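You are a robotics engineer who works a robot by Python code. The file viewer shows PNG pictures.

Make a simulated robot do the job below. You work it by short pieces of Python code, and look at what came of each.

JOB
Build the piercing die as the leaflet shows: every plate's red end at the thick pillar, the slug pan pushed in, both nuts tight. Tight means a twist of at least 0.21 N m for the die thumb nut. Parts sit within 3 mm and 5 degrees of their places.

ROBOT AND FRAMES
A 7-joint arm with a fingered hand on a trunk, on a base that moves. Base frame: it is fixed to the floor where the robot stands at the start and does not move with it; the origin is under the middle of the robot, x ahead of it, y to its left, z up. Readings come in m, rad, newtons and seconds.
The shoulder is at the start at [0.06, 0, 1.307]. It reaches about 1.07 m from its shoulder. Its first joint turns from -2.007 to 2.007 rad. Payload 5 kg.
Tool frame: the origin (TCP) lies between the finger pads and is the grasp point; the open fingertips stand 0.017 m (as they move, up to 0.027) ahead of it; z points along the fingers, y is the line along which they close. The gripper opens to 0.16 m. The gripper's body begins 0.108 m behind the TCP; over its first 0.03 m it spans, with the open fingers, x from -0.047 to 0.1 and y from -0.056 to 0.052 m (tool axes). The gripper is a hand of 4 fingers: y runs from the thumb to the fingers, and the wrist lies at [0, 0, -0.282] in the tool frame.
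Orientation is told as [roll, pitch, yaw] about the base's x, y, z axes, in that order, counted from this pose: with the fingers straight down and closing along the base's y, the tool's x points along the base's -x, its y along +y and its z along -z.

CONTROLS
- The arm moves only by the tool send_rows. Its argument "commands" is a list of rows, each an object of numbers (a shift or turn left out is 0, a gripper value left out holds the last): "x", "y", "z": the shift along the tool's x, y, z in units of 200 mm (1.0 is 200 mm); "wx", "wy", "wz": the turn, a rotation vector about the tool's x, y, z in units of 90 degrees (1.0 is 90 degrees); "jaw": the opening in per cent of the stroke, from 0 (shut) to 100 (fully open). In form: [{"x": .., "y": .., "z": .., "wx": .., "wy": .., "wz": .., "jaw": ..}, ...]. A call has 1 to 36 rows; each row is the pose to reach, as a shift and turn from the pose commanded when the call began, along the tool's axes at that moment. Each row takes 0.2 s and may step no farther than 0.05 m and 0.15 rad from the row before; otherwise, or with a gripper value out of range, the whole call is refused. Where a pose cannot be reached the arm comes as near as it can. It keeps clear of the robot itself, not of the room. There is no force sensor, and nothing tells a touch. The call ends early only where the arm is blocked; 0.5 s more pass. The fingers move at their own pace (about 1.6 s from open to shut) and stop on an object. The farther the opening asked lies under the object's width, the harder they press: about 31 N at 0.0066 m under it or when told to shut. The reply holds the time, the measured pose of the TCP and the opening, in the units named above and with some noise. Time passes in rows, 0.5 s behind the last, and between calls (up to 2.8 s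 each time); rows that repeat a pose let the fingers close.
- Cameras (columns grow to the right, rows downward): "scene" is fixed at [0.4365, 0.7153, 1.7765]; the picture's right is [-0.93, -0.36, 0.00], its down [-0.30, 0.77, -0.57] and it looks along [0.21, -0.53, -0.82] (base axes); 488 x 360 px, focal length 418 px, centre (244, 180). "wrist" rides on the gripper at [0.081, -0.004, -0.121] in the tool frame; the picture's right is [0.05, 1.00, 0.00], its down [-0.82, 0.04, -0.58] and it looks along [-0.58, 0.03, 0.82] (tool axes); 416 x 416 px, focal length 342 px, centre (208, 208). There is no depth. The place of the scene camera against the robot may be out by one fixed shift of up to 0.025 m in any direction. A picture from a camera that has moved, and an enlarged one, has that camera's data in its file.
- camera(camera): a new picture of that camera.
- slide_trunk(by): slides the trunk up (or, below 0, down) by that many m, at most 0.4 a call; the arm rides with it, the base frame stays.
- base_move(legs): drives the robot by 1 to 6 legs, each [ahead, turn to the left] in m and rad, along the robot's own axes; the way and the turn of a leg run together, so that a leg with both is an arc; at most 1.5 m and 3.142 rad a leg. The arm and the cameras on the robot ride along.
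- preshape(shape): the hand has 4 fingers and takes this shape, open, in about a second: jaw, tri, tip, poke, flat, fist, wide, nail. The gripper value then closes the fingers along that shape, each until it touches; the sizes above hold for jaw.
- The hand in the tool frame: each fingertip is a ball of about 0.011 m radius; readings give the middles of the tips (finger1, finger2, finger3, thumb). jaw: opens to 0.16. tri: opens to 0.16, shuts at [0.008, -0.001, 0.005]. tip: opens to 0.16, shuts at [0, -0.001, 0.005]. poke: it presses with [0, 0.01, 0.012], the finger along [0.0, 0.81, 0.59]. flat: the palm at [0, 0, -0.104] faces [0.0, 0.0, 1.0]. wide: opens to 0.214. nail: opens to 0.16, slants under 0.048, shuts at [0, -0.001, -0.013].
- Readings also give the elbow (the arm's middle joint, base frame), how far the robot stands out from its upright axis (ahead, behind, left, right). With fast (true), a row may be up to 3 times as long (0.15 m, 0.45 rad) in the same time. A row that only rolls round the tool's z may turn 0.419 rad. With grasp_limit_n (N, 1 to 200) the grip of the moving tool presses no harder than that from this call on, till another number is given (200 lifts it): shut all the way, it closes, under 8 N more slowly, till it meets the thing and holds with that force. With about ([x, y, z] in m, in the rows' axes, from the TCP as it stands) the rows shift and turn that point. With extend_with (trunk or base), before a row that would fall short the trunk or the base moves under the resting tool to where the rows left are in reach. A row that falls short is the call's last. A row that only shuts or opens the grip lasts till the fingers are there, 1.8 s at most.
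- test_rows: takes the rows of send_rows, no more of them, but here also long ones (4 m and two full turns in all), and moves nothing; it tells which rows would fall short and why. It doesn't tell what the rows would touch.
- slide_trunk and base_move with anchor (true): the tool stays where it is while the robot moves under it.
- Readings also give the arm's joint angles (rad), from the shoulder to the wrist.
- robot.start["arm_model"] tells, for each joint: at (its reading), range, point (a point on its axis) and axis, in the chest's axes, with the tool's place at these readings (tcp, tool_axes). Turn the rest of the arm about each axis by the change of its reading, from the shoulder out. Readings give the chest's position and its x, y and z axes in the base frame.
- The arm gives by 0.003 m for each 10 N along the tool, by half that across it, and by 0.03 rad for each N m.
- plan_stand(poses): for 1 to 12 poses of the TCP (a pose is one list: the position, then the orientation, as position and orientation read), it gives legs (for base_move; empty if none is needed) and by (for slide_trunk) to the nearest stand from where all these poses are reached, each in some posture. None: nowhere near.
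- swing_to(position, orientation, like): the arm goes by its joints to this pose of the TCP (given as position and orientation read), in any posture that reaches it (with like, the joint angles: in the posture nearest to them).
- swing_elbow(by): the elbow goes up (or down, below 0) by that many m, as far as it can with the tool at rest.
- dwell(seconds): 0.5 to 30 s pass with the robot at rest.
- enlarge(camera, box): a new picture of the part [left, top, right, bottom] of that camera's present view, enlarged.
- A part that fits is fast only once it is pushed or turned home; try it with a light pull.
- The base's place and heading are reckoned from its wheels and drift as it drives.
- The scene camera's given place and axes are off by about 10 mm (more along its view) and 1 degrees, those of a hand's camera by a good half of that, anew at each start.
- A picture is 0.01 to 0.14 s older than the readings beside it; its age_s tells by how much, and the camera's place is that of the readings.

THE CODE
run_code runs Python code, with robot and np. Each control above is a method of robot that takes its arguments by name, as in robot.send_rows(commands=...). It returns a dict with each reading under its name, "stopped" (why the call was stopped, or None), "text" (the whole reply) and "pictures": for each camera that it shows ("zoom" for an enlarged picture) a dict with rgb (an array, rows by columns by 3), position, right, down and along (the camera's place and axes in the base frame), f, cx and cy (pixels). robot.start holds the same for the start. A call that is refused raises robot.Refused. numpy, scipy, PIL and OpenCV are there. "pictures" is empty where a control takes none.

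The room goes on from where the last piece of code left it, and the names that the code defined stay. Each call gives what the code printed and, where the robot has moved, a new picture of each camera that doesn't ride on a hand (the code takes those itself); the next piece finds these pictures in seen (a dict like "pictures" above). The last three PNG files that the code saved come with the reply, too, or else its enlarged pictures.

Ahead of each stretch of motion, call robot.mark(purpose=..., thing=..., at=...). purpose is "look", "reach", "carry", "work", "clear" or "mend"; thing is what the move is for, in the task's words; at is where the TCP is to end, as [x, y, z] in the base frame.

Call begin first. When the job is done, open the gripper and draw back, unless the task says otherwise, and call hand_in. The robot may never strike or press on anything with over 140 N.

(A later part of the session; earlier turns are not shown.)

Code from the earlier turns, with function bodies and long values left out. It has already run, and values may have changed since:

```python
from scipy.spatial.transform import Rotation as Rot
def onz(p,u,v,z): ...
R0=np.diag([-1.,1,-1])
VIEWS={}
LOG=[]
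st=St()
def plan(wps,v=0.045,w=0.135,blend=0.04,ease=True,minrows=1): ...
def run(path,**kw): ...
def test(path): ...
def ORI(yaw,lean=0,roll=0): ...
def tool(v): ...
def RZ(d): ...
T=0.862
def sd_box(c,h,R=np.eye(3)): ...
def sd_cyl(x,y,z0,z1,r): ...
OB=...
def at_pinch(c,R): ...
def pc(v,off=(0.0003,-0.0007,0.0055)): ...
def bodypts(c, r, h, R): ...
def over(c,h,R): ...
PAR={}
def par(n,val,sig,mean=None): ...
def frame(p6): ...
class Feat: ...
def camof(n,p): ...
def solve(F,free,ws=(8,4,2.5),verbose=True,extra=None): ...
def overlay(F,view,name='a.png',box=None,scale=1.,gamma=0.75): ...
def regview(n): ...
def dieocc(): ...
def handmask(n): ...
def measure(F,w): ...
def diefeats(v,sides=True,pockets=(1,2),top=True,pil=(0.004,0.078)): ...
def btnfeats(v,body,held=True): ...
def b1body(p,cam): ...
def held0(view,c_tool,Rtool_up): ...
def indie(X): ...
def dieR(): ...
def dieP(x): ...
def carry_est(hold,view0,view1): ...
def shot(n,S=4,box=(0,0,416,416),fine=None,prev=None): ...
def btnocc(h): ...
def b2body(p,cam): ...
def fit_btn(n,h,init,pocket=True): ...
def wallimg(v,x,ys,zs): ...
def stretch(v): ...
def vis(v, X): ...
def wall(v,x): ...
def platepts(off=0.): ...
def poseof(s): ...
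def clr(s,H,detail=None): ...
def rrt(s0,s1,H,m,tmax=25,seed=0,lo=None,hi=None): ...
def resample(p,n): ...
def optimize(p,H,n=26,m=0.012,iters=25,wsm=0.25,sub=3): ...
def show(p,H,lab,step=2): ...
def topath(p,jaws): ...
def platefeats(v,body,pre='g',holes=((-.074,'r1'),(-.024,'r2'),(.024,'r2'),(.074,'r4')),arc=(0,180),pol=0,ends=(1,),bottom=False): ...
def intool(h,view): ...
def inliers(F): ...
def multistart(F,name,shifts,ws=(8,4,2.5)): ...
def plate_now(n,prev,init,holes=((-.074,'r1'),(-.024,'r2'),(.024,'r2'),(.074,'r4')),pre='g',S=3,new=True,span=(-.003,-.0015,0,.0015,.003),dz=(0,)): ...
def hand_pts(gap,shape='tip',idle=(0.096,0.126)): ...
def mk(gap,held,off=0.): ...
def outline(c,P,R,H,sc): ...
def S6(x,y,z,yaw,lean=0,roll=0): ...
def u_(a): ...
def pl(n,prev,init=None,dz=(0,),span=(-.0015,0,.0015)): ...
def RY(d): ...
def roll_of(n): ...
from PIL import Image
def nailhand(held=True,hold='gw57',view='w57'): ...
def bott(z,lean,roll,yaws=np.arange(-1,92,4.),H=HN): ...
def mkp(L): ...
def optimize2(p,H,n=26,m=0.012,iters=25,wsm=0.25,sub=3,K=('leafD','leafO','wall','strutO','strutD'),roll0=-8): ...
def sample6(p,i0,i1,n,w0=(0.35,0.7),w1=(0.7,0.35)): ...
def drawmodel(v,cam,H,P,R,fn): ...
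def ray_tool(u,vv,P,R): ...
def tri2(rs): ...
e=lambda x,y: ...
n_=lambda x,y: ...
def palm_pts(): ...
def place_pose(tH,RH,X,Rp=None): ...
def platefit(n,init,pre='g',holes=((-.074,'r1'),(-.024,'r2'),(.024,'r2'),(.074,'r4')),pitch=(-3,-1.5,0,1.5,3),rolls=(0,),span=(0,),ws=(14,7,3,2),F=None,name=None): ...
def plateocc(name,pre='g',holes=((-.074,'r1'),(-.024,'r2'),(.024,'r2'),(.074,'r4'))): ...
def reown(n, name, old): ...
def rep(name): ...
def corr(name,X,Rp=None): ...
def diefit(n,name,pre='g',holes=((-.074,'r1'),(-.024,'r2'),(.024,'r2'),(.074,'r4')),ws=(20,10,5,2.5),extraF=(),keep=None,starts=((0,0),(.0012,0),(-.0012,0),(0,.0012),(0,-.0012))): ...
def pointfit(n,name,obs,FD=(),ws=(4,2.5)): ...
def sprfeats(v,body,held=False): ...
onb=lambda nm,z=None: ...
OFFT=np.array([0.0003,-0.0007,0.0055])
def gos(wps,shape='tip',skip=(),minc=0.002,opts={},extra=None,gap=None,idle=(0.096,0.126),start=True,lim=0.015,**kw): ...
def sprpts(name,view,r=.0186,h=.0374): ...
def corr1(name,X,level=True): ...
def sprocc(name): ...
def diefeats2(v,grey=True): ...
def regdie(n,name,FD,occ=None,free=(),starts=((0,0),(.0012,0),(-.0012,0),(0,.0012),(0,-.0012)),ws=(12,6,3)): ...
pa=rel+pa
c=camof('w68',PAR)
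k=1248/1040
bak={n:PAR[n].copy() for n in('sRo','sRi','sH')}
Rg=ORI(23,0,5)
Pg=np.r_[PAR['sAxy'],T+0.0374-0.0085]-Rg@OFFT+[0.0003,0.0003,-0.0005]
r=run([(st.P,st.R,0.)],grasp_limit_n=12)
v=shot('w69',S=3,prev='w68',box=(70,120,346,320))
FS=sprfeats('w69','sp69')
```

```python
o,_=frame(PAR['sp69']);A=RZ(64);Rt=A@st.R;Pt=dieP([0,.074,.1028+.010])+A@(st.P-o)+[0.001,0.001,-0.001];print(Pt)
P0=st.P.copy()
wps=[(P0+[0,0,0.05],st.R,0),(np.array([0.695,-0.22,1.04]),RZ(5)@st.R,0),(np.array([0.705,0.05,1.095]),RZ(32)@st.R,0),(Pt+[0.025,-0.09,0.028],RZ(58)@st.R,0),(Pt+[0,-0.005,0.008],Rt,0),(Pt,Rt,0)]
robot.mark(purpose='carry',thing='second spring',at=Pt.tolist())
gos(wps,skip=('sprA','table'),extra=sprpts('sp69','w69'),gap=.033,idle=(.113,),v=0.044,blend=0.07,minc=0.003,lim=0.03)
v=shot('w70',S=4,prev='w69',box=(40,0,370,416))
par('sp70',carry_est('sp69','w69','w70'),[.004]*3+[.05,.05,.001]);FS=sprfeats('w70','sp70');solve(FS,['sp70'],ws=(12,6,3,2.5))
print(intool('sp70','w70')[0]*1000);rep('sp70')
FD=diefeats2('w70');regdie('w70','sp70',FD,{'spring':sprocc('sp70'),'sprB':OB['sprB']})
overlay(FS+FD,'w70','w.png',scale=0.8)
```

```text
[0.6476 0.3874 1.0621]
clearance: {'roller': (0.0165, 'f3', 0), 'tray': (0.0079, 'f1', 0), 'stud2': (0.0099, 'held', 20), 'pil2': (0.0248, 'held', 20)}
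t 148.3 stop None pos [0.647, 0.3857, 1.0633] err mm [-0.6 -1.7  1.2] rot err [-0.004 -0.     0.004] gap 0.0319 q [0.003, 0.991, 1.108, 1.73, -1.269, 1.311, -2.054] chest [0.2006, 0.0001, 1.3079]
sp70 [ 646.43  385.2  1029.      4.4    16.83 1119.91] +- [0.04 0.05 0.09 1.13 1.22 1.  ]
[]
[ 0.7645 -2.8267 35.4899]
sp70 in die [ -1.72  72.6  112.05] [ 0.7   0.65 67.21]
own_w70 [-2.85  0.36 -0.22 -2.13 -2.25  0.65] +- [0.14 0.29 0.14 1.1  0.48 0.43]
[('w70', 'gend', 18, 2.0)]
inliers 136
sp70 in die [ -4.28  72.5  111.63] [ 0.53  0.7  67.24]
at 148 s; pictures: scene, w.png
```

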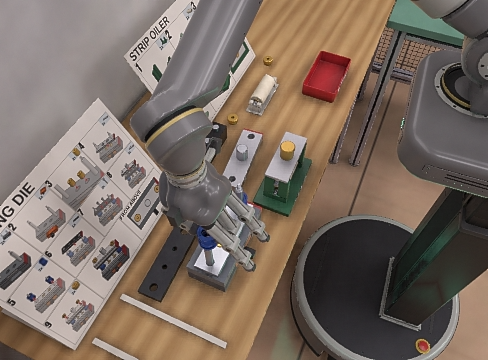

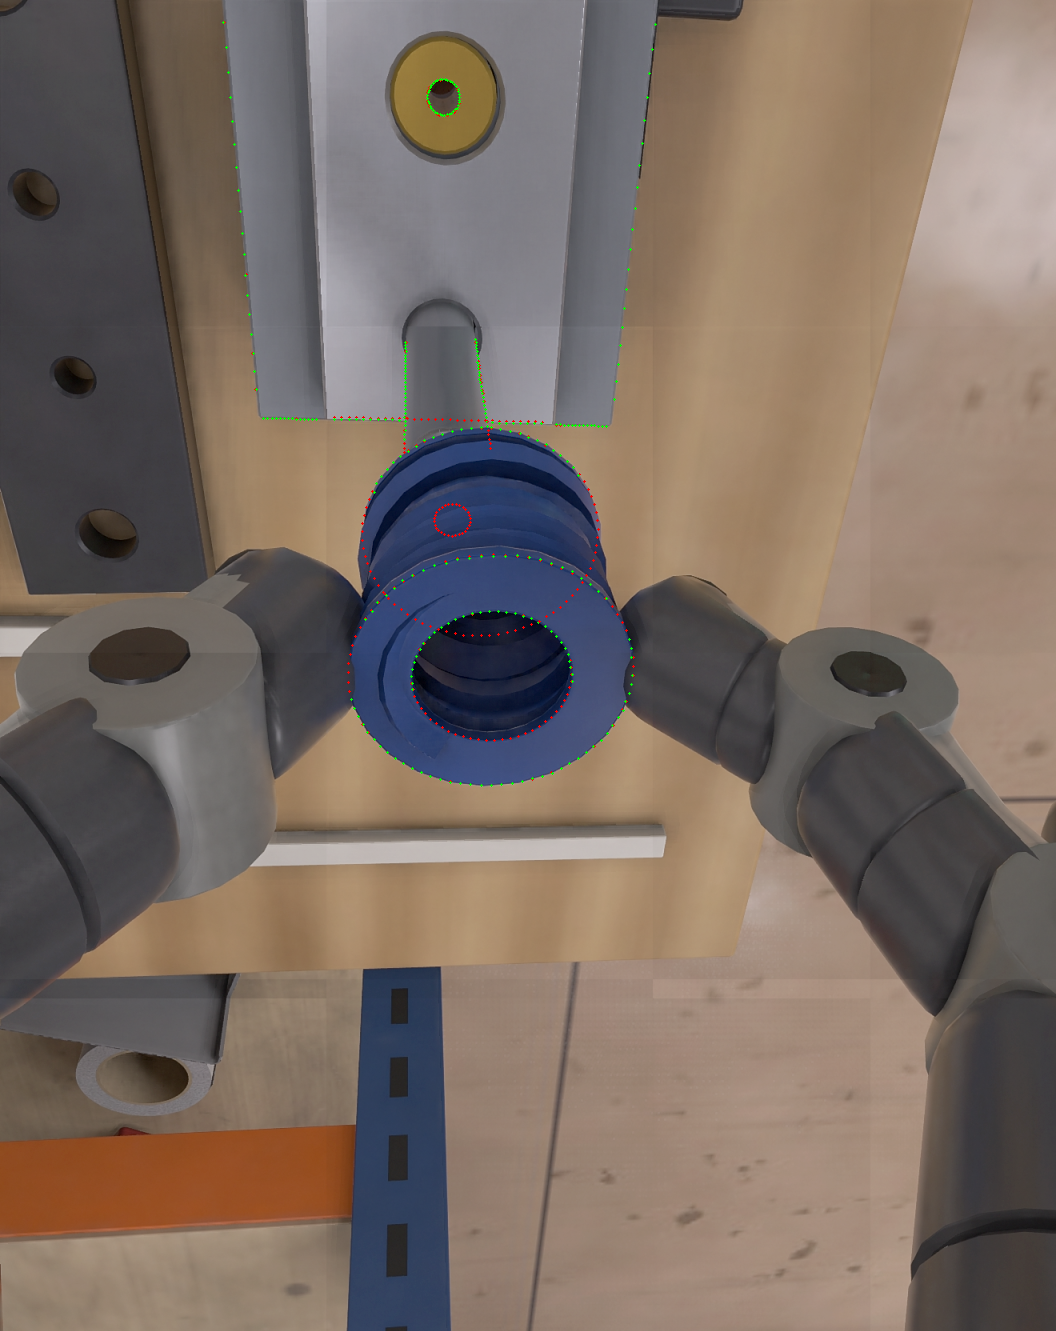

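```python
zs=[0.108,0.100,0.091,0.085,0.079,0.070,0.056,0.040,0.026,0.017,0.013,0.0118]
pa=[(*corr1('sp70',[0,.074,z]),0.) for z in zs]
print(clear2(pa,'tip',('sprA',),0.015,None,.032,True,(.113,)));test(pa)
robot.mark(purpose='carry',thing='second spring',at=pa[-1][0].tolist())
run(pa)
v=shot('w71',S=4,prev='w70',box=(0,0,370,416))
par('sp71',carry_est('sp70','w70','w71'),[.004]*3+[.05,.05,.001]);FS=sprfeats('w71','sp71');solve(FS,['sp71'],ws=(12,6,3,2.5))
print(intool('sp71','w71')[0]*1000);rep('sp71')
overlay(FS,'w71','w.png',scale=0.7)
```

```text
{'stud2': (0.0088, 'f2', 7.75), 'pil2': (0.0048, 'f2', 7.75), 'grey': (0.0138, 'th', 12)}
every row is in reach
fingertips at the last pose, as now bent (base frame): [[0.55, 0.363, 0.967], [0.624, 0.389, 0.959], [0.555, 0.423, 0.967], [0.679, 0.386, 0.957]]
t 150.9 stop None pos [0.6506, 0.3871, 0.965] err mm [-0.9 -1.3  2.7] rot err [ 0.002 -0.    -0.002] gap 0.0319 q [-0.051, 1.133, 0.988, 1.73, -1.365, 1.134, -1.934] chest [0.2003, 0.0001, 1.3076]
sp71 [ 648.77  386.38  929.57   -1.25    0.48 1121.48] +- [0.05 0.06 0.11 1.16 1.43 1.  ]
[]
[ 1.1659 -2.7524 35.1899]
sp71 in die [ 0.53 73.91 12.62] [-0.03  0.06 67.29]
at 151 s; pictures: scene, w.png
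```

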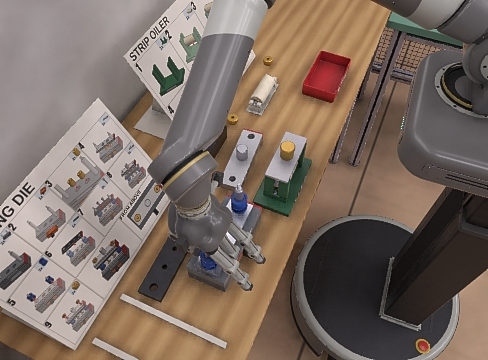

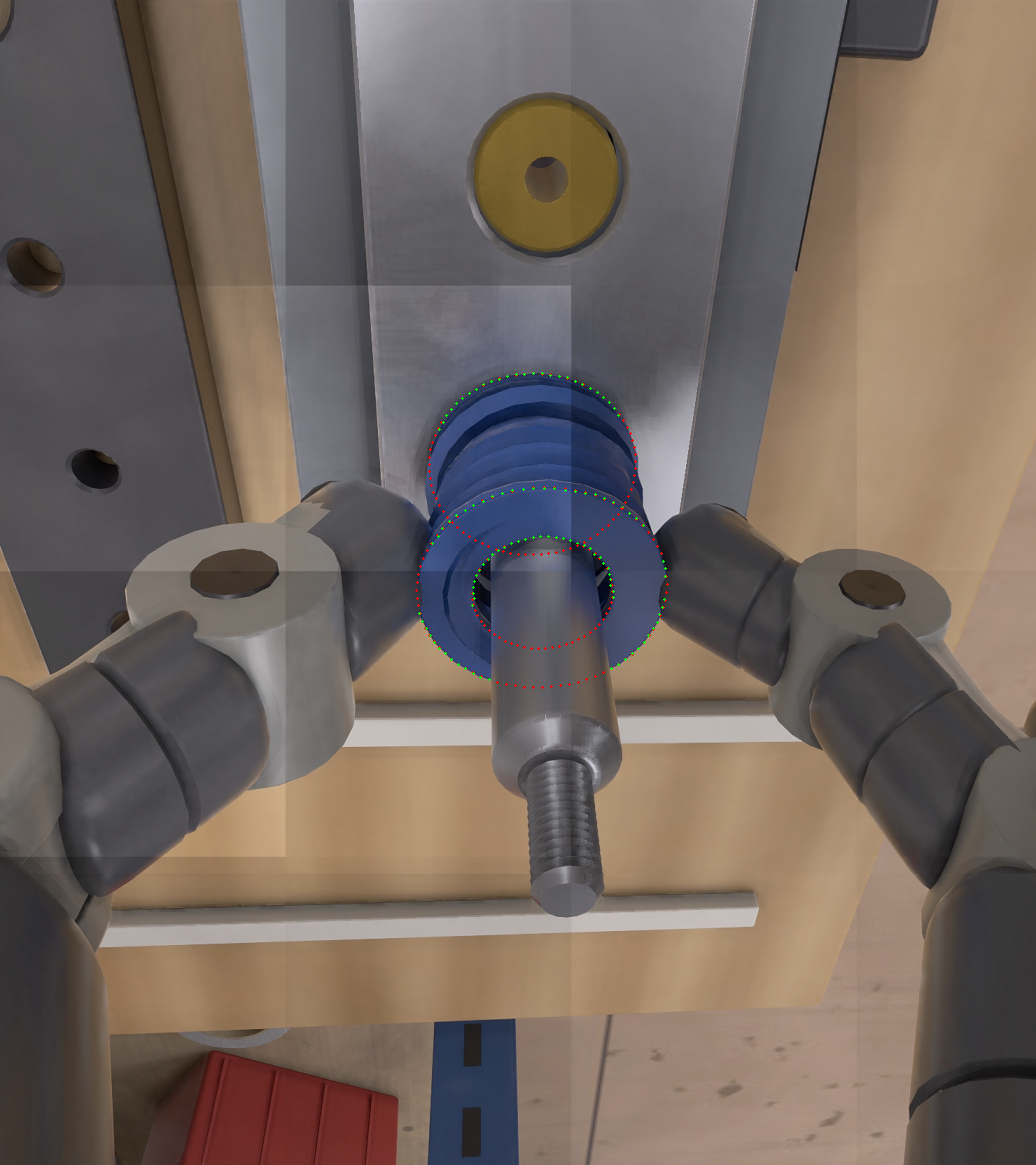

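```python
c=dieP([0,.074,.012]);OB['sprA']=sd_cyl(c[0],c[1],c[2],c[2]+.0374,.0186)
for k_,v_,s_ in[('kW',.028,.002),('kL',.0945,.002),('kT',.012,.002),('kch',.0012,.0003),('kr1',.0098,.001),('kr2',.004,.001),('kr4',.0084,.001)]: par(k_,v_,s_)
KH=((-.074,'r1'),(-.024,'r2'),(.024,'r2'),(.074,'r4'))
yw=np.arctan2(0.4634-0.3154,0.753-0.7484)-np.pi/2
par('k0',[0.7507,0.3894,T+.012,0,0,yw],[.004,.004,.002,.002,.002,.03])
def kfeats(v,body):
    F=platefeats(v,body,'k',holes=KH,arc=(0,100))
    for y,rn in KH: F.append(Feat(v,body,'c',lambda p,y=y,rn=rn:([0,y,0],p['k'+rn][0]+p['kch'][0]),arc=(100,180),name='cham',n=50,thr=1.))
    F.append(Feat(v,body,'l',lambda p:([-p['kW'][0],-.085,-p['kT'][0]],[-p['kW'][0],.09,-p['kT'][0]]),name='foot')) if v!='w63' else None
    return F
FD=diefeats2('w71');regdie('w71',None,FD,{'sprA':OB['sprA'],'sprB':OB['sprB']})
FD=diefeats2('w63');regdie('w63',None,FD,{})
FK=kfeats('w63','k0')+kfeats('w70','k0')+kfeats('w71','k0')+kfeats('w66','k0')
solve(FK,['k0'],ws=(14,8,4));solve(FK,['k0','kW','kL','kT','kr1','kr2','kr4'],ws=(6,4,2.5))
overlay(FK,'w63','a.png',box=(520,560,860,1150),scale=1.6,gamma=.55);overlay(FK,'w71','b.png',box=(0,0,500,1100),scale=.9,gamma=.55);overlay(FK,'w70','c.png',box=(0,0,400,900),scale=1,gamma=.55)
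```

```text
own_w71 [-3.15 -0.22 -0.41  0.26 -1.85  0.72] +- [0.07 0.16 0.04 1.07 0.27 0.54]
[('w71', 'btn hole', 40, 0.7)]
inliers 99
own_w63 [-1.66 -0.07 -1.53  0.09 -0.59 -0.86] +- [0.31 0.14 0.27 0.66 0.65 0.77]
[('w63', 'pil1', 5, 1.1), ('w63', 'gend', 18, 1.6), ('w63', 'btn hole', 40, 0.8), ('w63', 'pil1 hole', 18, 2.4)]
inliers 158
k0 [749.78 390.18 874.36   3.67   4.87 -23.71] +- [0.03 0.03 0.06 0.66 1.43 0.32]
[('w63', 'plate hole-24', 34, 1.5), ('w63', 'plate hole+24', 34, 1.0), ('w63', 'plate hole+74', 34, 1.5), ('w63', 'plate side-1', 40, 0.8), ('w63', 'plate end', 20, 0.9), ('w63', 'cham', 22, 0.8), ('w63', 'cham', 23, 0.8), ('w63', 'cham', 22, 1.0), ('w63', 'cham', 22, 2.8), ('w70', 'plate hole-24', 18, 4.0), ('w70', 'plate hole+24', 26, 3.1), ('w70', 'cham', 21, 0.8), ('w71', 'plate hole-74', 5, 0.8), ('w71', 'plate hole-24', 29, 2.8), ('w71', 'plate hole+24', 27, 2.5), ('w71', 'plate hole+74', 10, 1.3), ('w71', 'cham', 22, 1.1), ('w71', 'cham', 22, 1.0), ('w71', 'cham', 5, 0.8), ('w66', 'plate hole-74', 21, 1.0), ('w66', 'plate end', 4, 1.9)]
k0 [749.71 389.89 874.46   0.9   -1.14 -25.3 ] +- [0.02 0.03 0.05 0.63 1.5  0.25]
kW [27.84] +- [0.02]
kL [94.98] +- [0.06]
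kT [12.64] +- [0.1]
kr1 [9.9] +- [0.03]
kr2 [4.18] +- [0.02]
kr4 [7.91] +- [0.03]
[('w63', 'plate hole-24', 33, 1.0), ('w63', 'plate hole+74', 34, 1.3), ('w63', 'plate end', 20, 0.9), ('w63', 'cham', 23, 1.0), ('w63', 'cham', 22, 0.9), ('w63', 'cham', 22, 1.6), ('w70', 'plate hole-74', 5, 0.8), ('w70', 'plate hole-24', 20, 2.3), ('w70', 'plate hole+24', 23, 1.7), ('w70', 'plate hole+74', 34, 0.7), ('w70', 'cham', 15, 2.5), ('w71', 'plate hole-74', 5, 1.1), ('w71', 'plate hole-24', 26, 1.1), ('w71', 'plate hole+24', 25, 0.7), ('w71', 'cham', 17, 1.2), ('w71', 'cham', 21, 1.5), ('w71', 'cham', 4, 1.2), ('w66', 'plate end', 4, 2.1), ('w66', 'cham', 9, 0.8)]
at 151 s; pictures: a.png, b.png, c.png
```

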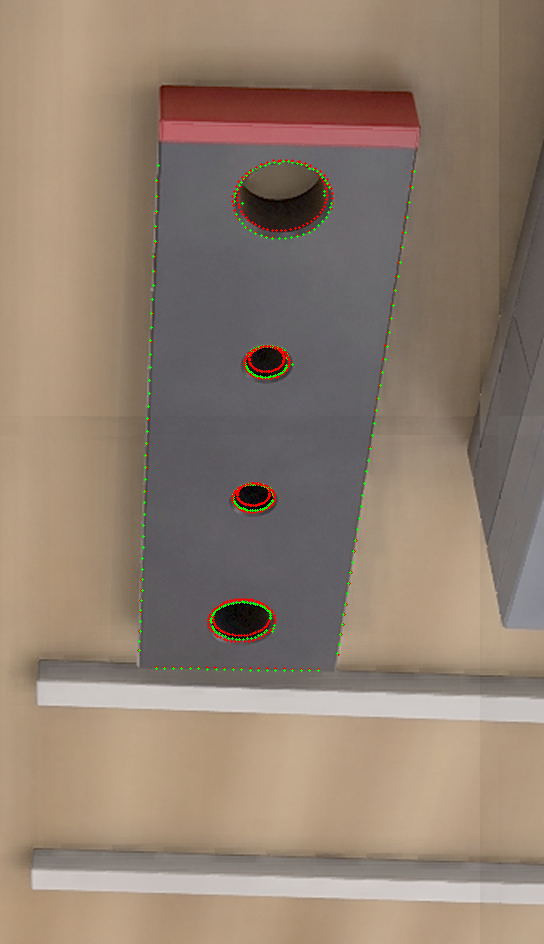

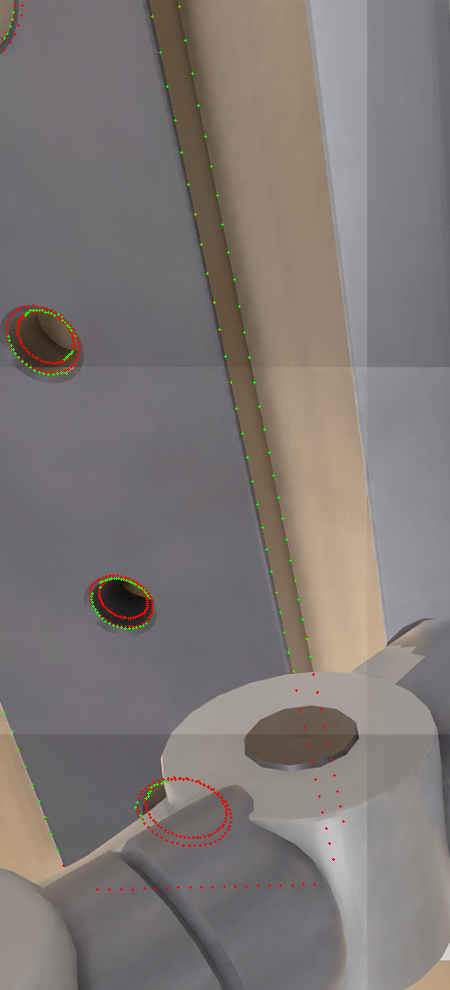

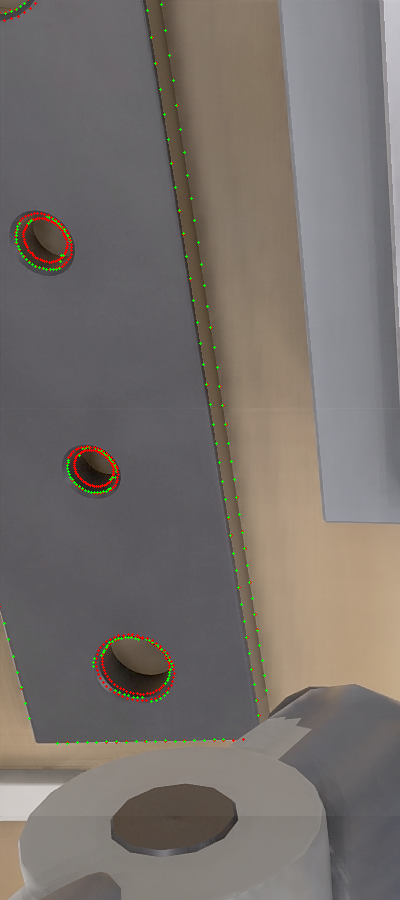

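```python
par('kr2',.0053,.0005);par('kr4',.0084,.0003)
solve(FK,['k0','kW','kL','kT','kr1','kr2','kr4'],ws=(6,4,2.5))
c=camof('w63',PAR)
f=lambda x,y,z:onz(c,520+x/1.6,560+y/1.6,z).round(4)
print('near foot',f(39,660,T),f(540,677,T),'near top@8',f(38,680,T+.008),f(540,697,T+.008),'far top@8',f(37,705,T+.008),f(540,722,T+.008))
print('2: near foot',f(34,850,T),'near top@8',f(33,868,T+.008),'far',f(32,888,T+.008))
for i,(y0,) in enumerate([(0.512,),(0.60,)]):
    par('st%d'%i,[0.69,y0,T,0,0,-0.05],[1e-5,.01,1e-5,1e-5,1e-5,.03])
par('stH',.008,.002);par('stW',.01,.003)
a,b=f(39,660,T),f(540,677,T);PAR['st0'][5]=np.arctan2(a[1]-b[1],a[0]-b[0]);PAR['st0'][1]=b[1]+(0.69-b[0])*np.tan(PAR['st0'][5])
a2=f(34,850,T);PAR['st1'][5]=PAR['st0'][5];PAR['st1'][1]=a2[1]+(0.69-a2[0])*np.tan(PAR['st0'][5])
FT=[]
for vv in('w63','w71','w67','w66'):
    for b_ in('st0','st1'):
        FT+=[Feat(vv,b_,'l',lambda p:([-.11,0,0],[.11,0,0]),name='s foot',n=60),Feat(vv,b_,'l',lambda p:([-.11,0,p['stH'][0]],[.11,0,p['stH'][0]]),name='s top',n=60),Feat(vv,b_,'l',lambda p:([-.11,p['stW'][0],p['stH'][0]],[.11,p['stW'][0],p['stH'][0]]),name='s far',n=60)]
solve([x for x in FT if x.view in('w63','w71')],['st0','st1','stH','stW'],ws=(8,5,3))
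overlay(FT+FK,'w63','a.png',box=(520,560,1100,1200),scale=1.5,gamma=.7);overlay(FT+FK,'w71','b.png',box=(0,0,1400,1500),scale=.7,gamma=.7)
```

```text
k0 [749.68 390.17 874.68   3.2   -0.22 -24.63] +- [0.02 0.03 0.04 0.54 1.52 0.27]
kW [27.83] +- [0.02]
kL [94.45] +- [0.06]
kT [12.73] +- [0.1]
kr1 [9.75] +- [0.03]
kr2 [5.25] +- [0.02]
kr4 [8.24] +- [0.03]
[('w63', 'plate hole-74', 33, 1.0), ('w63', 'plate hole+24', 34, 0.9), ('w63', 'plate hole+74', 34, 0.8), ('w63', 'cham', 22, 3.0), ('w70', 'plate hole-24', 33, 1.3), ('w70', 'plate hole+24', 33, 0.8), ('w70', 'plate hole+74', 34, 0.9), ('w70', 'cham', 20, 1.0), ('w71', 'plate hole-74', 5, 0.8), ('w71', 'plate hole-24', 31, 1.3), ('w71', 'plate hole+24', 18, 1.1), ('w71', 'plate hole+74', 10, 0.8), ('w71', 'cham', 8, 2.1), ('w71', 'cham', 11, 1.0), ('w71', 'cham', 4, 1.0), ('w66', 'plate hole-74', 21, 0.7), ('w66', 'plate end', 4, 1.6)]
near foot [0.809  0.4986 0.862 ] [0.6614 0.5066 0.862 ] near top@8 [0.8088 0.4968 0.87  ] [0.6632 0.5048 0.87  ] far top@8 [0.8095 0.5088 0.87  ] [0.6614 0.517  0.87  ]
2: near foot [0.8143 0.5997 0.862 ] near top@8 [0.814  0.5964 0.87  ] far [0.8148 0.6084 0.87  ]
st0 [690.   505.75 862.    -0.     0.   -52.69] +- [0.01 0.06 0.01 0.01 0.01 0.68]
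st1 [690.   607.02 862.     0.     0.   -52.68] +- [0.01 0.07 0.01 0.01 0.01 0.72]
stH [6.59] +- [0.06]
stW [12.01] +- [0.07]
[('w63', 's foot', 52, 1.1), ('w63', 's foot', 60, 0.9), ('w71', 's foot', 22, 0.8), ('w71', 's top', 57, 0.8)]
at 151 s; pictures: a.png, b.png
```

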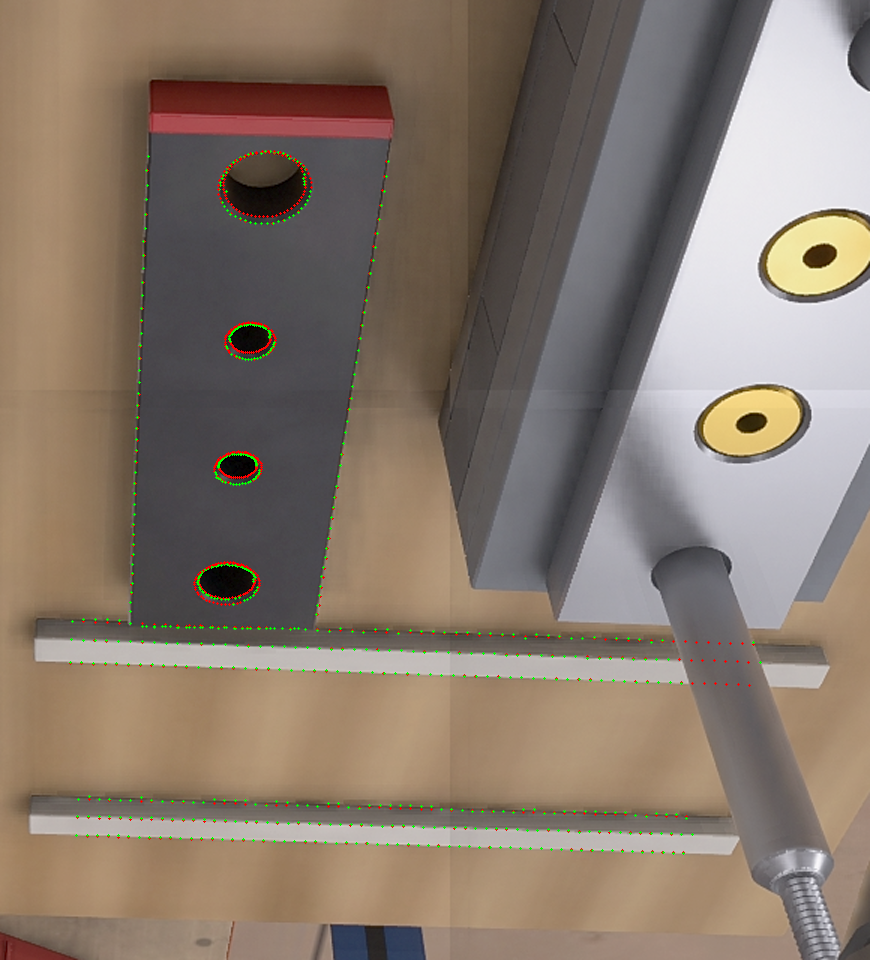

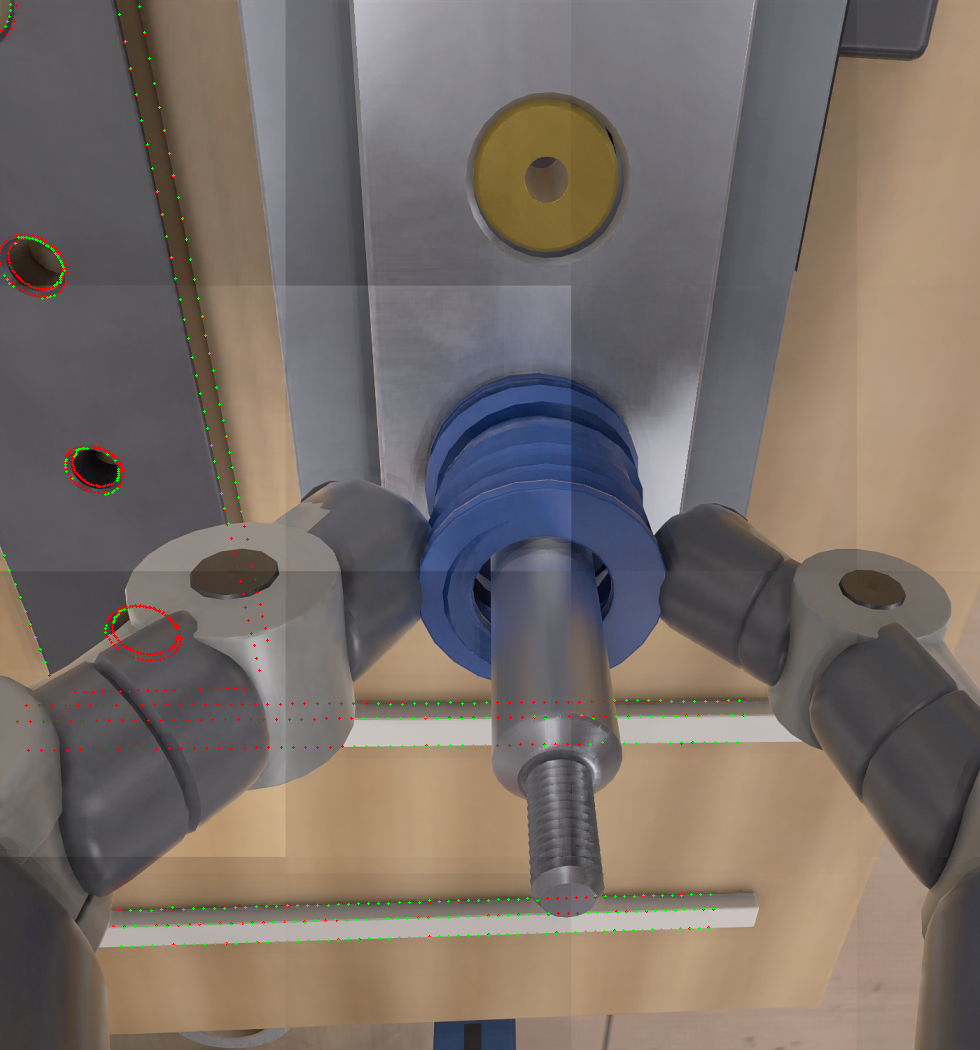

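```python
Image.new('RGB',(8,8)).save('z.png')
for P,R,r in LOG:
    if 92<r['t']<108: print(r['t'],r.get('shape'),P.round(4),Rot.from_matrix(R@R0.T).as_euler('xyz',degrees=True).round(1),r['position'],r['orientation'],r['finger_gap'],r['fingertips'][1],r['fingertips'][3],r['fingertips'][0])
```

```text
94.6 nail [0.966 0.139 0.905] [ 0.  0. -1.] [0.9654, 0.1389, 0.9046] [0.007, -0.004, -0.022] 0.0672 [-0.0004, 0.044, 0.0027] [-0.0004, -0.0455, 0.0018] [0.0297, 0.1249, -0.0152]
95.9 nail [0.966 0.139 0.905] [ 0.  0. -1.] [0.9654, 0.1389, 0.9045] [0.007, -0.004, -0.022] 0.0577 [0.0, 0.0401, -0.003] [-0.0002, -0.042, -0.0047] [0.0303, 0.1238, -0.0141]
97.2 nail [0.966 0.139 0.905] [ 0.  0. -1.] [0.9654, 0.1389, 0.9046] [0.007, -0.004, -0.022] 0.0514 [-0.0004, 0.0358, -0.0083] [0.0001, -0.0381, -0.0104] [0.0293, 0.1242, -0.015]
98.7 nail [0.9515 0.1327 0.8698] [-0.1  0.2 -0.9] [0.9494, 0.1325, 0.8718] [0.002, 0.006, -0.014] 0.061 [-0.0004, 0.04, -0.0024] [-0.0001, -0.0431, -0.0043] [0.0301, 0.125, -0.0154]
100.6 nail [0.9515 0.1327 0.8618] [ 0.2  0.2 -0.9] [0.9517, 0.1325, 0.8668] [0.006, 0.001, -0.014] 0.0511 [0.0002, 0.0339, -0.009] [0.0001, -0.0372, -0.0106] [0.0301, 0.1117, -0.0055]
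101.4 nail [0.9515 0.1327 0.8668] [ 0.2  0.2 -0.9] [0.9512, 0.1319, 0.8705] [0.009, 0.003, -0.015] 0.0511 [0.0002, 0.0329, -0.0099] [0.0003, -0.0364, -0.0097] [0.0297, 0.105, 0.0002]
102.0 nail [0.9515 0.1327 0.8693] [ 0.2  0.2 -0.9] [0.9511, 0.1323, 0.871] [0.015, 0.002, -0.014] 0.0511 [0.0002, 0.0329, -0.0099] [0.0003, -0.0364, -0.0097] [0.0301, 0.103, 0.0008]
102.5 nail [0.9515 0.1327 0.8718] [ 0.2  0.2 -0.9] [0.9509, 0.1325, 0.8719] [0.015, 0.004, -0.014] 0.0512 [0.0002, 0.0329, -0.0099] [0.0003, -0.0364, -0.0097] [0.0304, 0.102, 0.0008]
103.2 nail [0.9515 0.1327 0.8748] [ 0.2  0.2 -0.9] [0.951, 0.1326, 0.872] [0.017, 0.007, -0.013] 0.0515 [0.0001, 0.0333, -0.0091] [0.0, -0.0362, -0.009] [0.0291, 0.0995, 0.0019]
104.2 nail [0.9515 0.1337 0.8798] [ 0.2  0.2 -0.9] [0.9506, 0.1336, 0.8774] [0.003, 0.006, -0.013] 0.0519 [0.0001, 0.0333, -0.0091] [-0.0006, -0.0351, -0.0101] [0.0302, 0.0947, 0.004]
107.5 nail [0.9769 0.143  0.9387] [-2.4 -1.5 40.1] [0.9764, 0.142, 0.94] [-0.038, -0.024, 0.7] 0.0519 [-0.0002, 0.0329, -0.0076] [-0.0006, -0.0351, -0.0101] [0.0302, 0.0947, 0.004]
at 151 s; pictures: z.png
```

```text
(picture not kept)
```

```python
o,R=frame(PAR['k0']);OB['black']=sd_box(o-[0,0,.006],[.028,.0945,.0063],R)
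for i,nm in enumerate(('strip','strip2')):
    o2,R2=frame(PAR['st%d'%i]);OB[nm]=sd_box(o2+R2@[0,.006,.0033],[.125,.006,.0033],R2)
P0=st.P.copy();R0_=st.R.copy();st_bak=(st.P.copy(),st.R.copy(),st.jaw)
Rk=ORI(88.6,0,0);Pv=np.array([0.753,0.4604,0.975])
rel=[(P0.copy(),R0_,29.)];st.jaw=29.
pa=plan([(P0+[0,0.012,0.008],R0_,36),(P0+[0.004,0.066,0.022],ORI(88,0,3),50),(Pv,Rk,95)],v=0.03,blend=0.035)
st.P,st.R,st.jaw=st_bak;pa=rel+pa
b=clear2(pa,'tip',(),0.02,None,None,False,(0.11,0.126));print(b,len(pa));test(pa)
if min(x[0] for k,x in b.items() if k!='sprA')>0.006:
    robot.mark(purpose='reach',thing='black plate',at=[0.753,0.4604,0.87])
    run(pa)
    r=robot.preshape(shape='nail');st.jaw=100.;st.r=r;print(r['position'],r['fingertips'])
    v=shot('w72',S=3,prev='w71')
    Image.fromarray(v['rgb']).resize((900,900),Image.LANCZOS).save('w.png')
```

```text
{'pil2': (0.012, 'f2', 0), 'stud2': (0.016, 'f2', 0), 'sprA': (-0.0001, 'f2', 0), 'grey': (0.015, 'th', 0)} 9
every row is in reach
fingertips at the last pose, as now bent (base frame): [[0.652, 0.432, 0.973], [0.725, 0.46, 0.97], [0.655, 0.492, 0.972], [0.779, 0.459, 0.972]]
t 154.0 stop None pos [0.7529, 0.4588, 0.9751] err mm [-0.1 -1.6  0.1] rot err [0.001 0.001 0.002] gap 0.1422 q [-0.253, 1.236, 0.925, 1.264, -1.363, 1.311, -2.22] chest [0.2004, 0.0004, 1.3074]
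[0.7528, 0.4586, 0.9754] [[0.0299, 0.1243, -0.0152], [-0.0006, 0.092, 0.0059], [-0.0299, 0.1254, -0.015], [0.0007, -0.0933, 0.0036]]
at 155 s; pictures: scene, w.png
```

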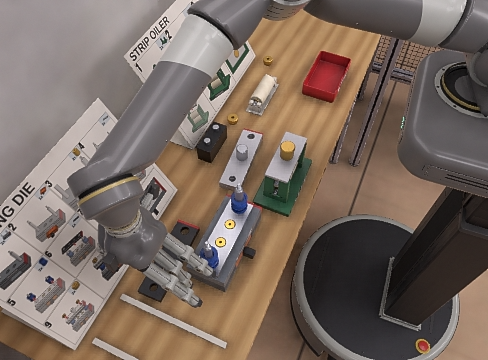

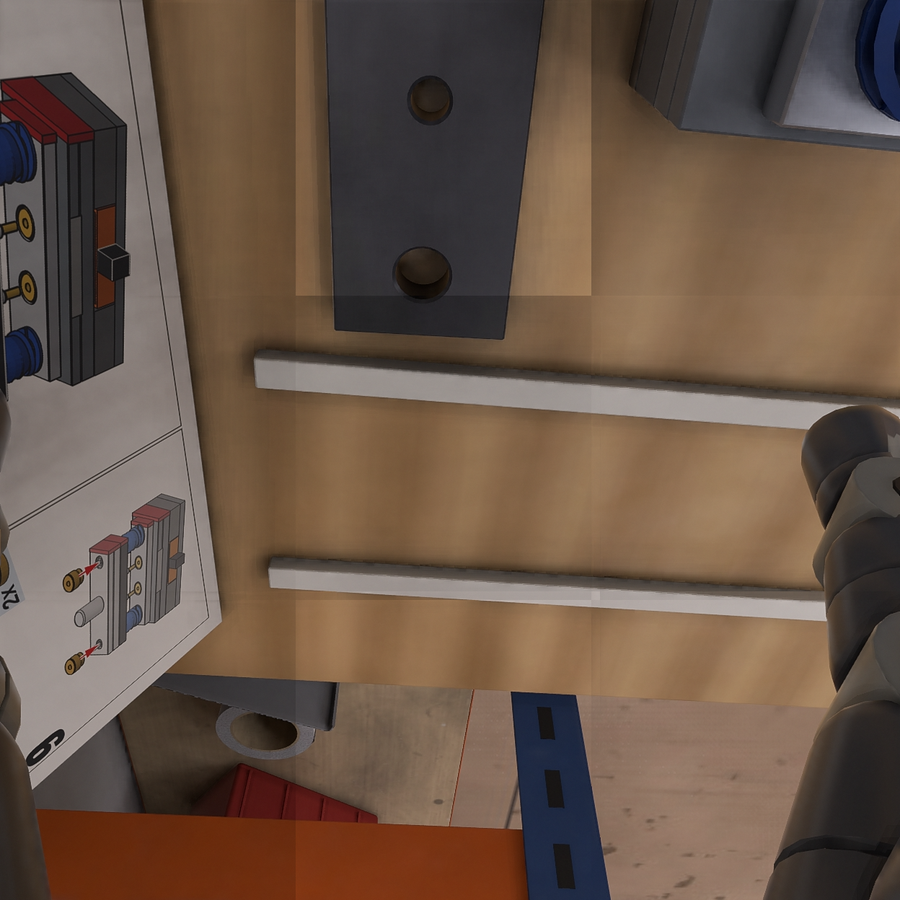

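```python
def stripfeats(vv):
    F=[]
    for b_ in('st0','st1'):
        F+=[Feat(vv,b_,'l',lambda p:([-.11,0,p['stH'][0]],[.11,0,p['stH'][0]]),name='s top',n=40,wt=.6),Feat(vv,b_,'l',lambda p:([-.11,p['stW'][0],p['stH'][0]],[.11,p['stW'][0],p['stH'][0]]),name='s far',n=40,wt=.6)]
    return F
def kfeats(v,body):
    F=platefeats(v,body,'k',holes=KH,arc=(0,100))
    for y,rn in KH: F.append(Feat(v,body,'c',lambda p,y=y,rn=rn:([0,y,0],p['k'+rn][0]+p['kch'][0]),arc=(100,180),name='plate cham',n=50,thr=1.))
    return F
FK=kfeats('w72','k0');FD=[f for f in diefeats2('w72') if f.name in('topx1','endR','endL')]
regdie('w72',None,FK+FD+stripfeats('w72'),{'sprA':OB['sprA']})
Pw,Rw=tool(camof('w72',PAR));print('tool true',Pw,'cmd',st.P,Rot.from_matrix(Rw@R0.T).as_euler('xyz',degrees=True))
def cmd_for(view,Pw_t,Rw_t):
    """commanded pose for a wanted true tool pose, from the offset seen in view"""
    Pw,Rw=tool(camof(view,PAR));v=VIEWS[view];return v['Pc']+(Pw_t-Pw),Rw_t@Rw.T@v['Rc']
o,R=frame(PAR['k0']);Xg=o+R@[0,.0705,0];print(Xg)
Rk=ORI(88.6,0,0);Pk=np.r_[Xg[:2],0.8718]-Rk@[0,-.0012,0]
Pc,Rc=cmd_for('w72',Pk,Rk);print(Pc,Rot.from_matrix(Rc@R0.T).as_euler('xyz',degrees=True))
def nail_clear(P,R,skip=(),idle=None,dy=0.006):
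    H,l=nailhand(False);H=H.copy();m=np.array([x[:2] in('f2','th') for x in l]);H[m,1]+=np.sign(H[m,1])*dy*np.clip((H[m,2]+.105)/.08,0,1)
    H2,l2=hand_pts(.05,'tip',(.11,.126));kp=[x[:2] in('f1','f3') for x in l2];H=np.r_[H,H2[kp]];l=l+[x for x,k in zip(l2,kp) if k]
    Wp=P+H[:,:3]@R.T;out={}
    for k,f in OB.items():
        d=f(Wp)-H[:,3]
        if d.min()<.02 and k not in skip: out[k]=(round(float(d.min()),4),l[d.argmin()])
    return out
for z in(0.94,0.90,0.8718,0.867): print(z,nail_clear(np.r_[Pk[:2],z],Rk))
overlay(FK+FD+stripfeats('w72'),'w72','w.png',box=(300,0,1248,900))
```

```text
own_w72 [-2.51 -0.33  0.14  6.78  3.79  1.26] +- [0.33 0.11 0.15 0.62 1.37 0.57]
[('w72', 'plate end', 20, 1.3), ('w72', 'plate cham', 22, 0.9), ('w72', 's far', 35, 1.6)]
inliers 194
tool true [0.75   0.4591 0.9766] cmd [0.753  0.4604 0.975 ] [ 0.116  -0.4578 88.7688]
[0.7514 0.4606 0.8749]
[0.7532 0.462  0.8702] [-0.1174  0.4575 88.4302]
0.94 {'die': (0.0131, 'f1'), 'sprA': (0.0133, 'f1k'), 'grey': (0.0151, 'f1')}
0.9 {'table': (0.0187, 'f1'), 'die': (0.0048, 'f1k'), 'strip': (0.0161, 'f3'), 'sprA': (0.0131, 'f1k'), 'grey': (0.011, 'f1k')}
0.8718 {'table': (-0.0095, 'f1'), 'die': (0.0041, 'f1k'), 'black': (0.0, 'th'), 'strip': (0.003, 'f3'), 'sprA': (0.0179, 'f1'), 'leafD': (0.0183, 'th'), 'grey': (0.0119, 'f1k')}
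0.867 {'table': (-0.0143, 'f1'), 'die': (0.0041, 'f1k'), 'black': (-0.0016, 'th'), 'strip': (0.0029, 'f3'), 'sprA': (0.0187, 'f1k'), 'leafD': (0.0159, 'th'), 'grey': (0.0117, 'f1k')}
at 155 s; pictures: w.png
```

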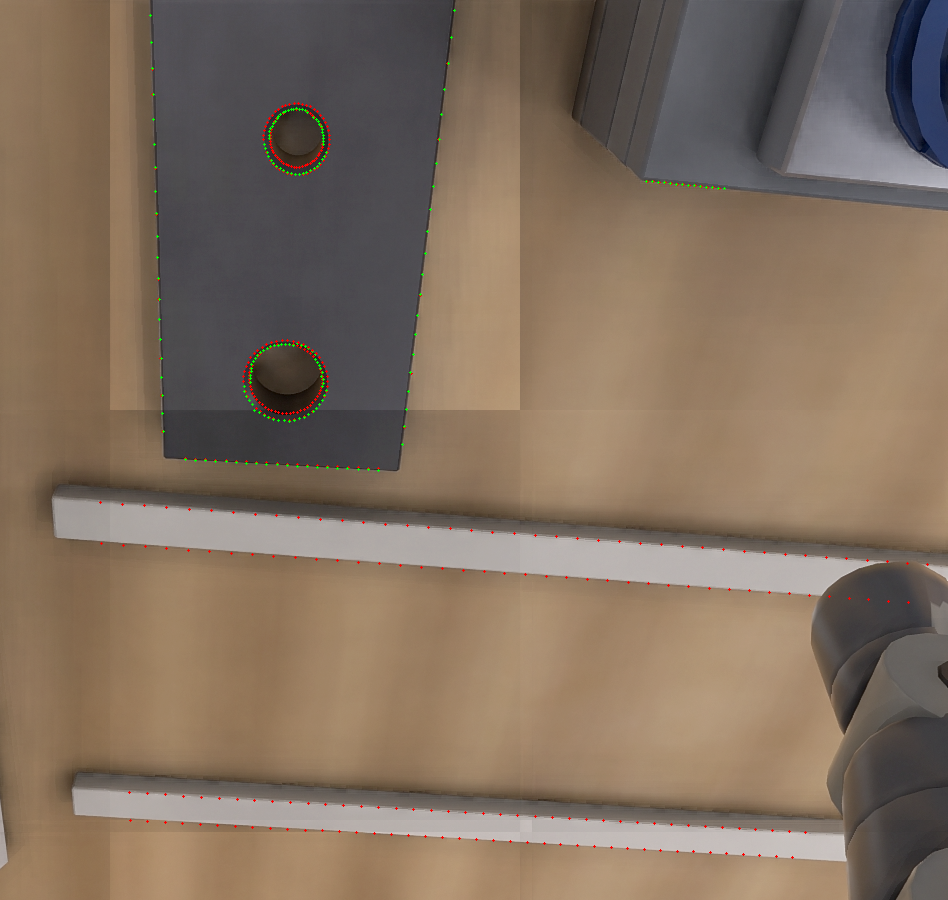

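```python
Rk=ORI(88.5,0,0);Pk=np.array([0.7535,0.4617,0.8705])
zs=[0.970,0.960,0.947,0.932,0.917,0.905,0.898,0.896];js=[85,70,56,45,40,39,39,39]
pa=[(np.r_[Pk[:2],z],Rk,float(j)) for z,j in zip(zs,js)]
print(clear2(pa,'tip',(),0.015,None,None,True,(0.126,)));test(pa)
robot.mark(purpose='reach',thing='black plate',at=Pk.tolist())
run(pa);print(st.r['fingertips'])
v=shot('w73',S=3,prev='w72')
FK=kfeats('w73','k0');regdie('w73',None,FK+stripfeats('w73'),{})
print(intool('k0','w73')[0]*1000,Rot.from_matrix(R0@intool('k0','w73')[1]).as_euler('xyz',degrees=True));Pw,Rw=tool(camof('w73',PAR));print('tool true',Pw,nail_clear(Pw,Rw))
overlay(FK+stripfeats('w73'),'w73','w.png',scale=.8)
```

```text
{'sprA': (0.0141, 'f1k', 8), 'die': (0.0089, 'f1', 8), 'black': (0.0067, 'f2', 8), 'grey': (0.0123, 'f1k', 8)}
every row is in reach
fingertips at the last pose, as now bent (base frame): [[0.627, 0.434, 0.912], [0.662, 0.463, 0.891], [0.629, 0.494, 0.912], [0.846, 0.458, 0.893]]
t 157.1 stop None pos [0.7548, 0.4608, 0.8968] err mm [ 1.3 -0.9  0.8] rot err [ 0.003 -0.     0.003] gap 0.0654 q [-0.286, 1.365, 0.881, 1.206, -1.403, 1.216, -2.176] chest [0.2003, 0.0002, 1.3076]
[[0.0299, 0.1243, -0.0152], [-0.0002, 0.0394, -0.0014], [-0.0299, 0.1254, -0.015], [0.0, -0.0476, 0.0019]]
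own_w73 [-2.8   0.37 -0.49  1.93  3.01  3.23] +- [0.16 0.08 0.09 0.59 1.05 0.48]
[('w73', 'plate side1', 21, 0.9), ('w73', 'plate cham', 23, 1.2), ('w73', 's far', 16, 2.1), ('w73', 's far', 31, 1.1)]
inliers 165
[71.2807 -1.2641 22.408 ] [  0.0112  -0.2138 -90.258 ]
tool true [0.7499 0.4614 0.8973] {'table': (0.0162, 'f1'), 'die': (0.0049, 'f1k'), 'strip': (0.014, 'f3'), 'sprA': (0.0132, 'f1k'), 'grey': (0.0112, 'f1k')}
at 157 s; pictures: scene, w.png
```

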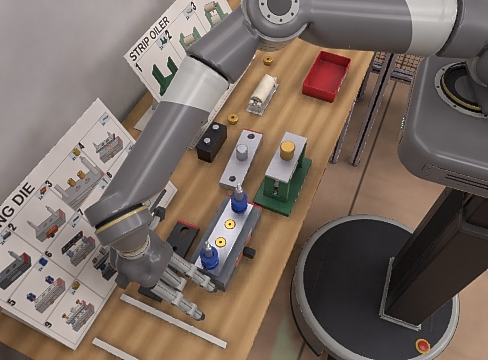

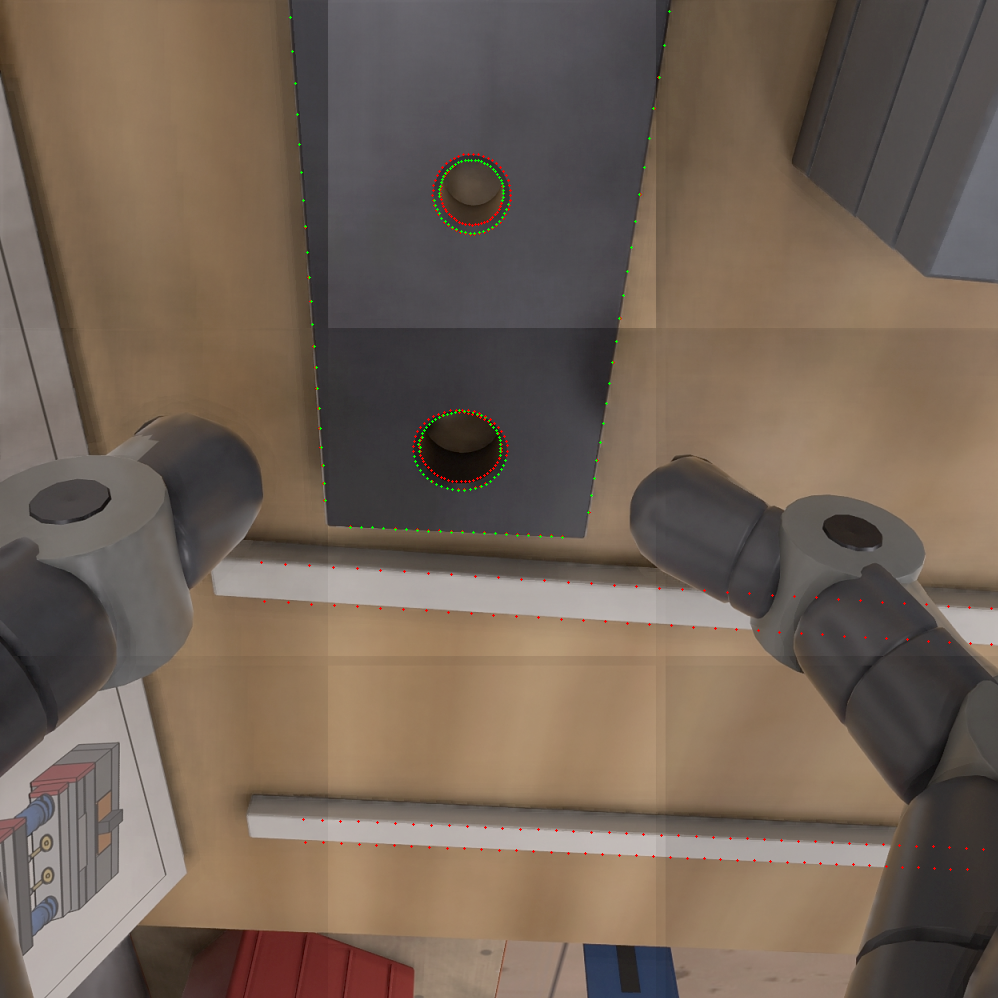

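```python
xy=Pk[:2]+[0,-0.0003]
pa=[(np.r_[xy,z],Rk,38.) for z in(0.888,0.879,0.873,0.8703)]
run(pa);print(st.r['fingertips'])
pa=[(np.r_[xy,z],Rk,0.) for z in(0.868,0.8655,0.8635,0.863,0.863,0.863)]
robot.mark(purpose='reach',thing='black plate',at=pa[-1][0].tolist())
run(pa,grasp_limit_n=200);print(st.r['fingertips'])
v=shot('w74',S=3,prev='w73',box=(60,0,360,330))
def kfit(n,init,**kw):
    return platefit(n,init,pre='k',holes=KH,F=kfeats(n,'k'+n),**kw)
F=kfit('w74',PAR['k0'].copy(),pitch=(0,),rolls=(-8,-4,0,4,8),span=(-.001,0,.001))
overlay(F,'w74','w.png')
```

```text
t 158.2 stop None pos [0.7524, 0.4608, 0.8719] err mm [-1.1 -0.6  1.6] rot err [0.001 0.001 0.001] gap 0.0606 q [-0.302, 1.407, 0.86, 1.176, -1.407, 1.187, -2.169] chest [0.2004, 0.0003, 1.3077]
[[0.0299, 0.1243, -0.0152], [-0.0005, 0.0402, -0.0016], [-0.0295, 0.1204, -0.0116], [0.0, -0.0428, -0.0036]]
t 159.8 stop None pos [0.752, 0.4609, 0.8668] err mm [-1.5 -0.5  3.8] rot err [0.001 0.007 0.001] gap 0.0508 q [-0.304, 1.417, 0.86, 1.164, -1.4, 1.185, -2.18] chest [0.2002, -0.0, 1.3076]
[[0.0301, 0.1094, -0.0033], [0.0001, 0.0339, -0.0113], [-0.0308, 0.1088, -0.0024], [-0.0002, -0.0375, -0.0087]]
118 in tool [70.45 -1.84 -8.51] [  0.24  -0.32 -90.28] | in die [102.    84.05 -42.43] [0.52 0.27 1.65]
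at 160 s; pictures: scene, w.png
```

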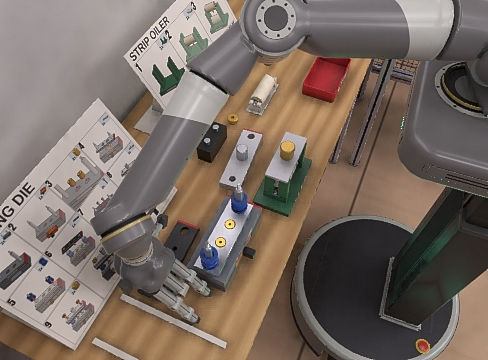

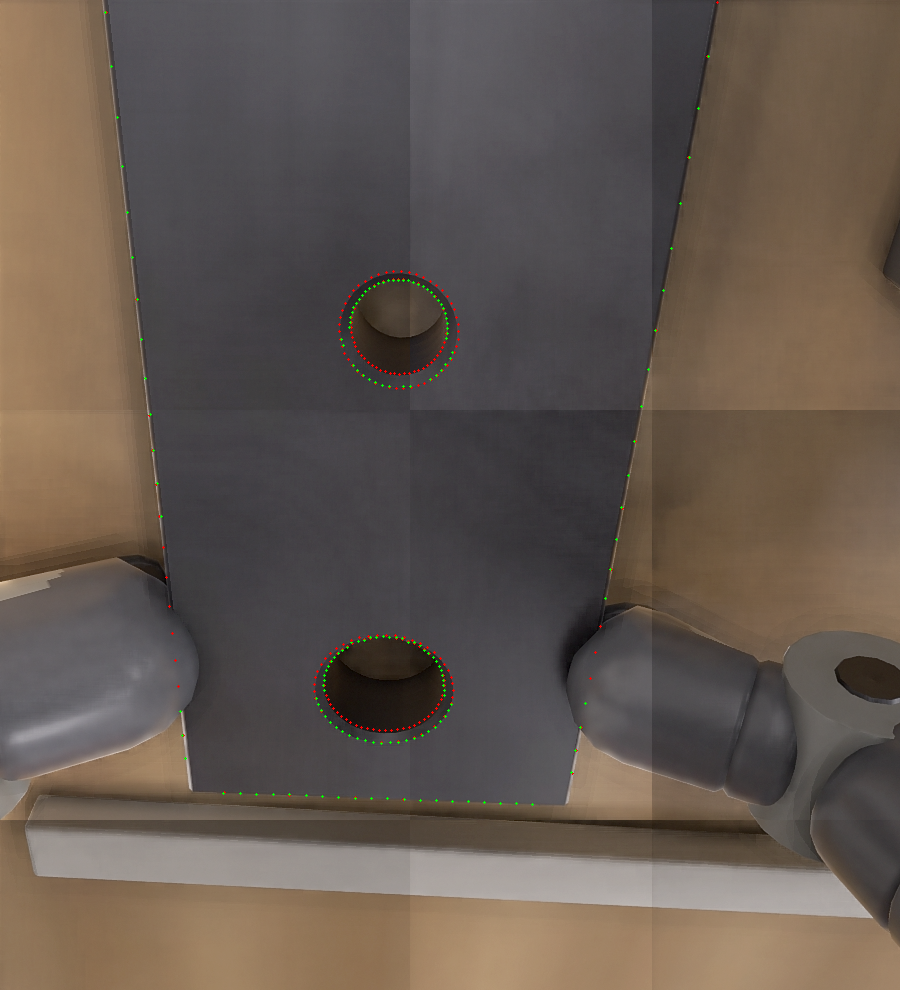

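```python
pa=[(np.r_[xy+[0,dy],z],Rk,0.) for z,dy in((0.867,0),(0.872,0),(0.878,0),(0.883,0),(0.886,0))]
robot.mark(purpose='carry',thing='black plate',at=pa[-1][0].tolist())
run(pa);print(st.r['fingertips'])
v=shot('w75',S=3,prev='w74',box=(60,0,360,330))
ini=PAR['kw74'].copy();ini[2]+=0.009;ini[3:]=Rot.from_matrix(frame(ini)[1]@Rot.from_euler('x',5.5,degrees=True).as_matrix()).as_rotvec()
F=kfit('w75',ini,pitch=(-2,0,2),rolls=(-5,0,5,10),span=(-.0015,0,.0015))
overlay(F,'w75','w.png')
```

```text
t 161.3 stop None pos [0.7522, 0.4589, 0.8856] err mm [-1.3 -2.5 -0.4] rot err [ 0.003  0.002 -0.002] gap 0.0507 q [-0.283, 1.386, 0.885, 1.203, -1.417, 1.206, -2.166] chest [0.2008, 0.0006, 1.3082]
[[0.0294, 0.0981, 0.0029], [0.0, 0.0336, -0.0088], [-0.0305, 0.0944, 0.0049], [0.0003, -0.036, -0.0094]]
72 in tool [69.14 -1.74  5.14] [  7.68  -7.51 -89.51] | in die [100.56  85.46 -36.04] [ 8.16 -7.1   2.12]
at 161 s; pictures: scene, w.png
```

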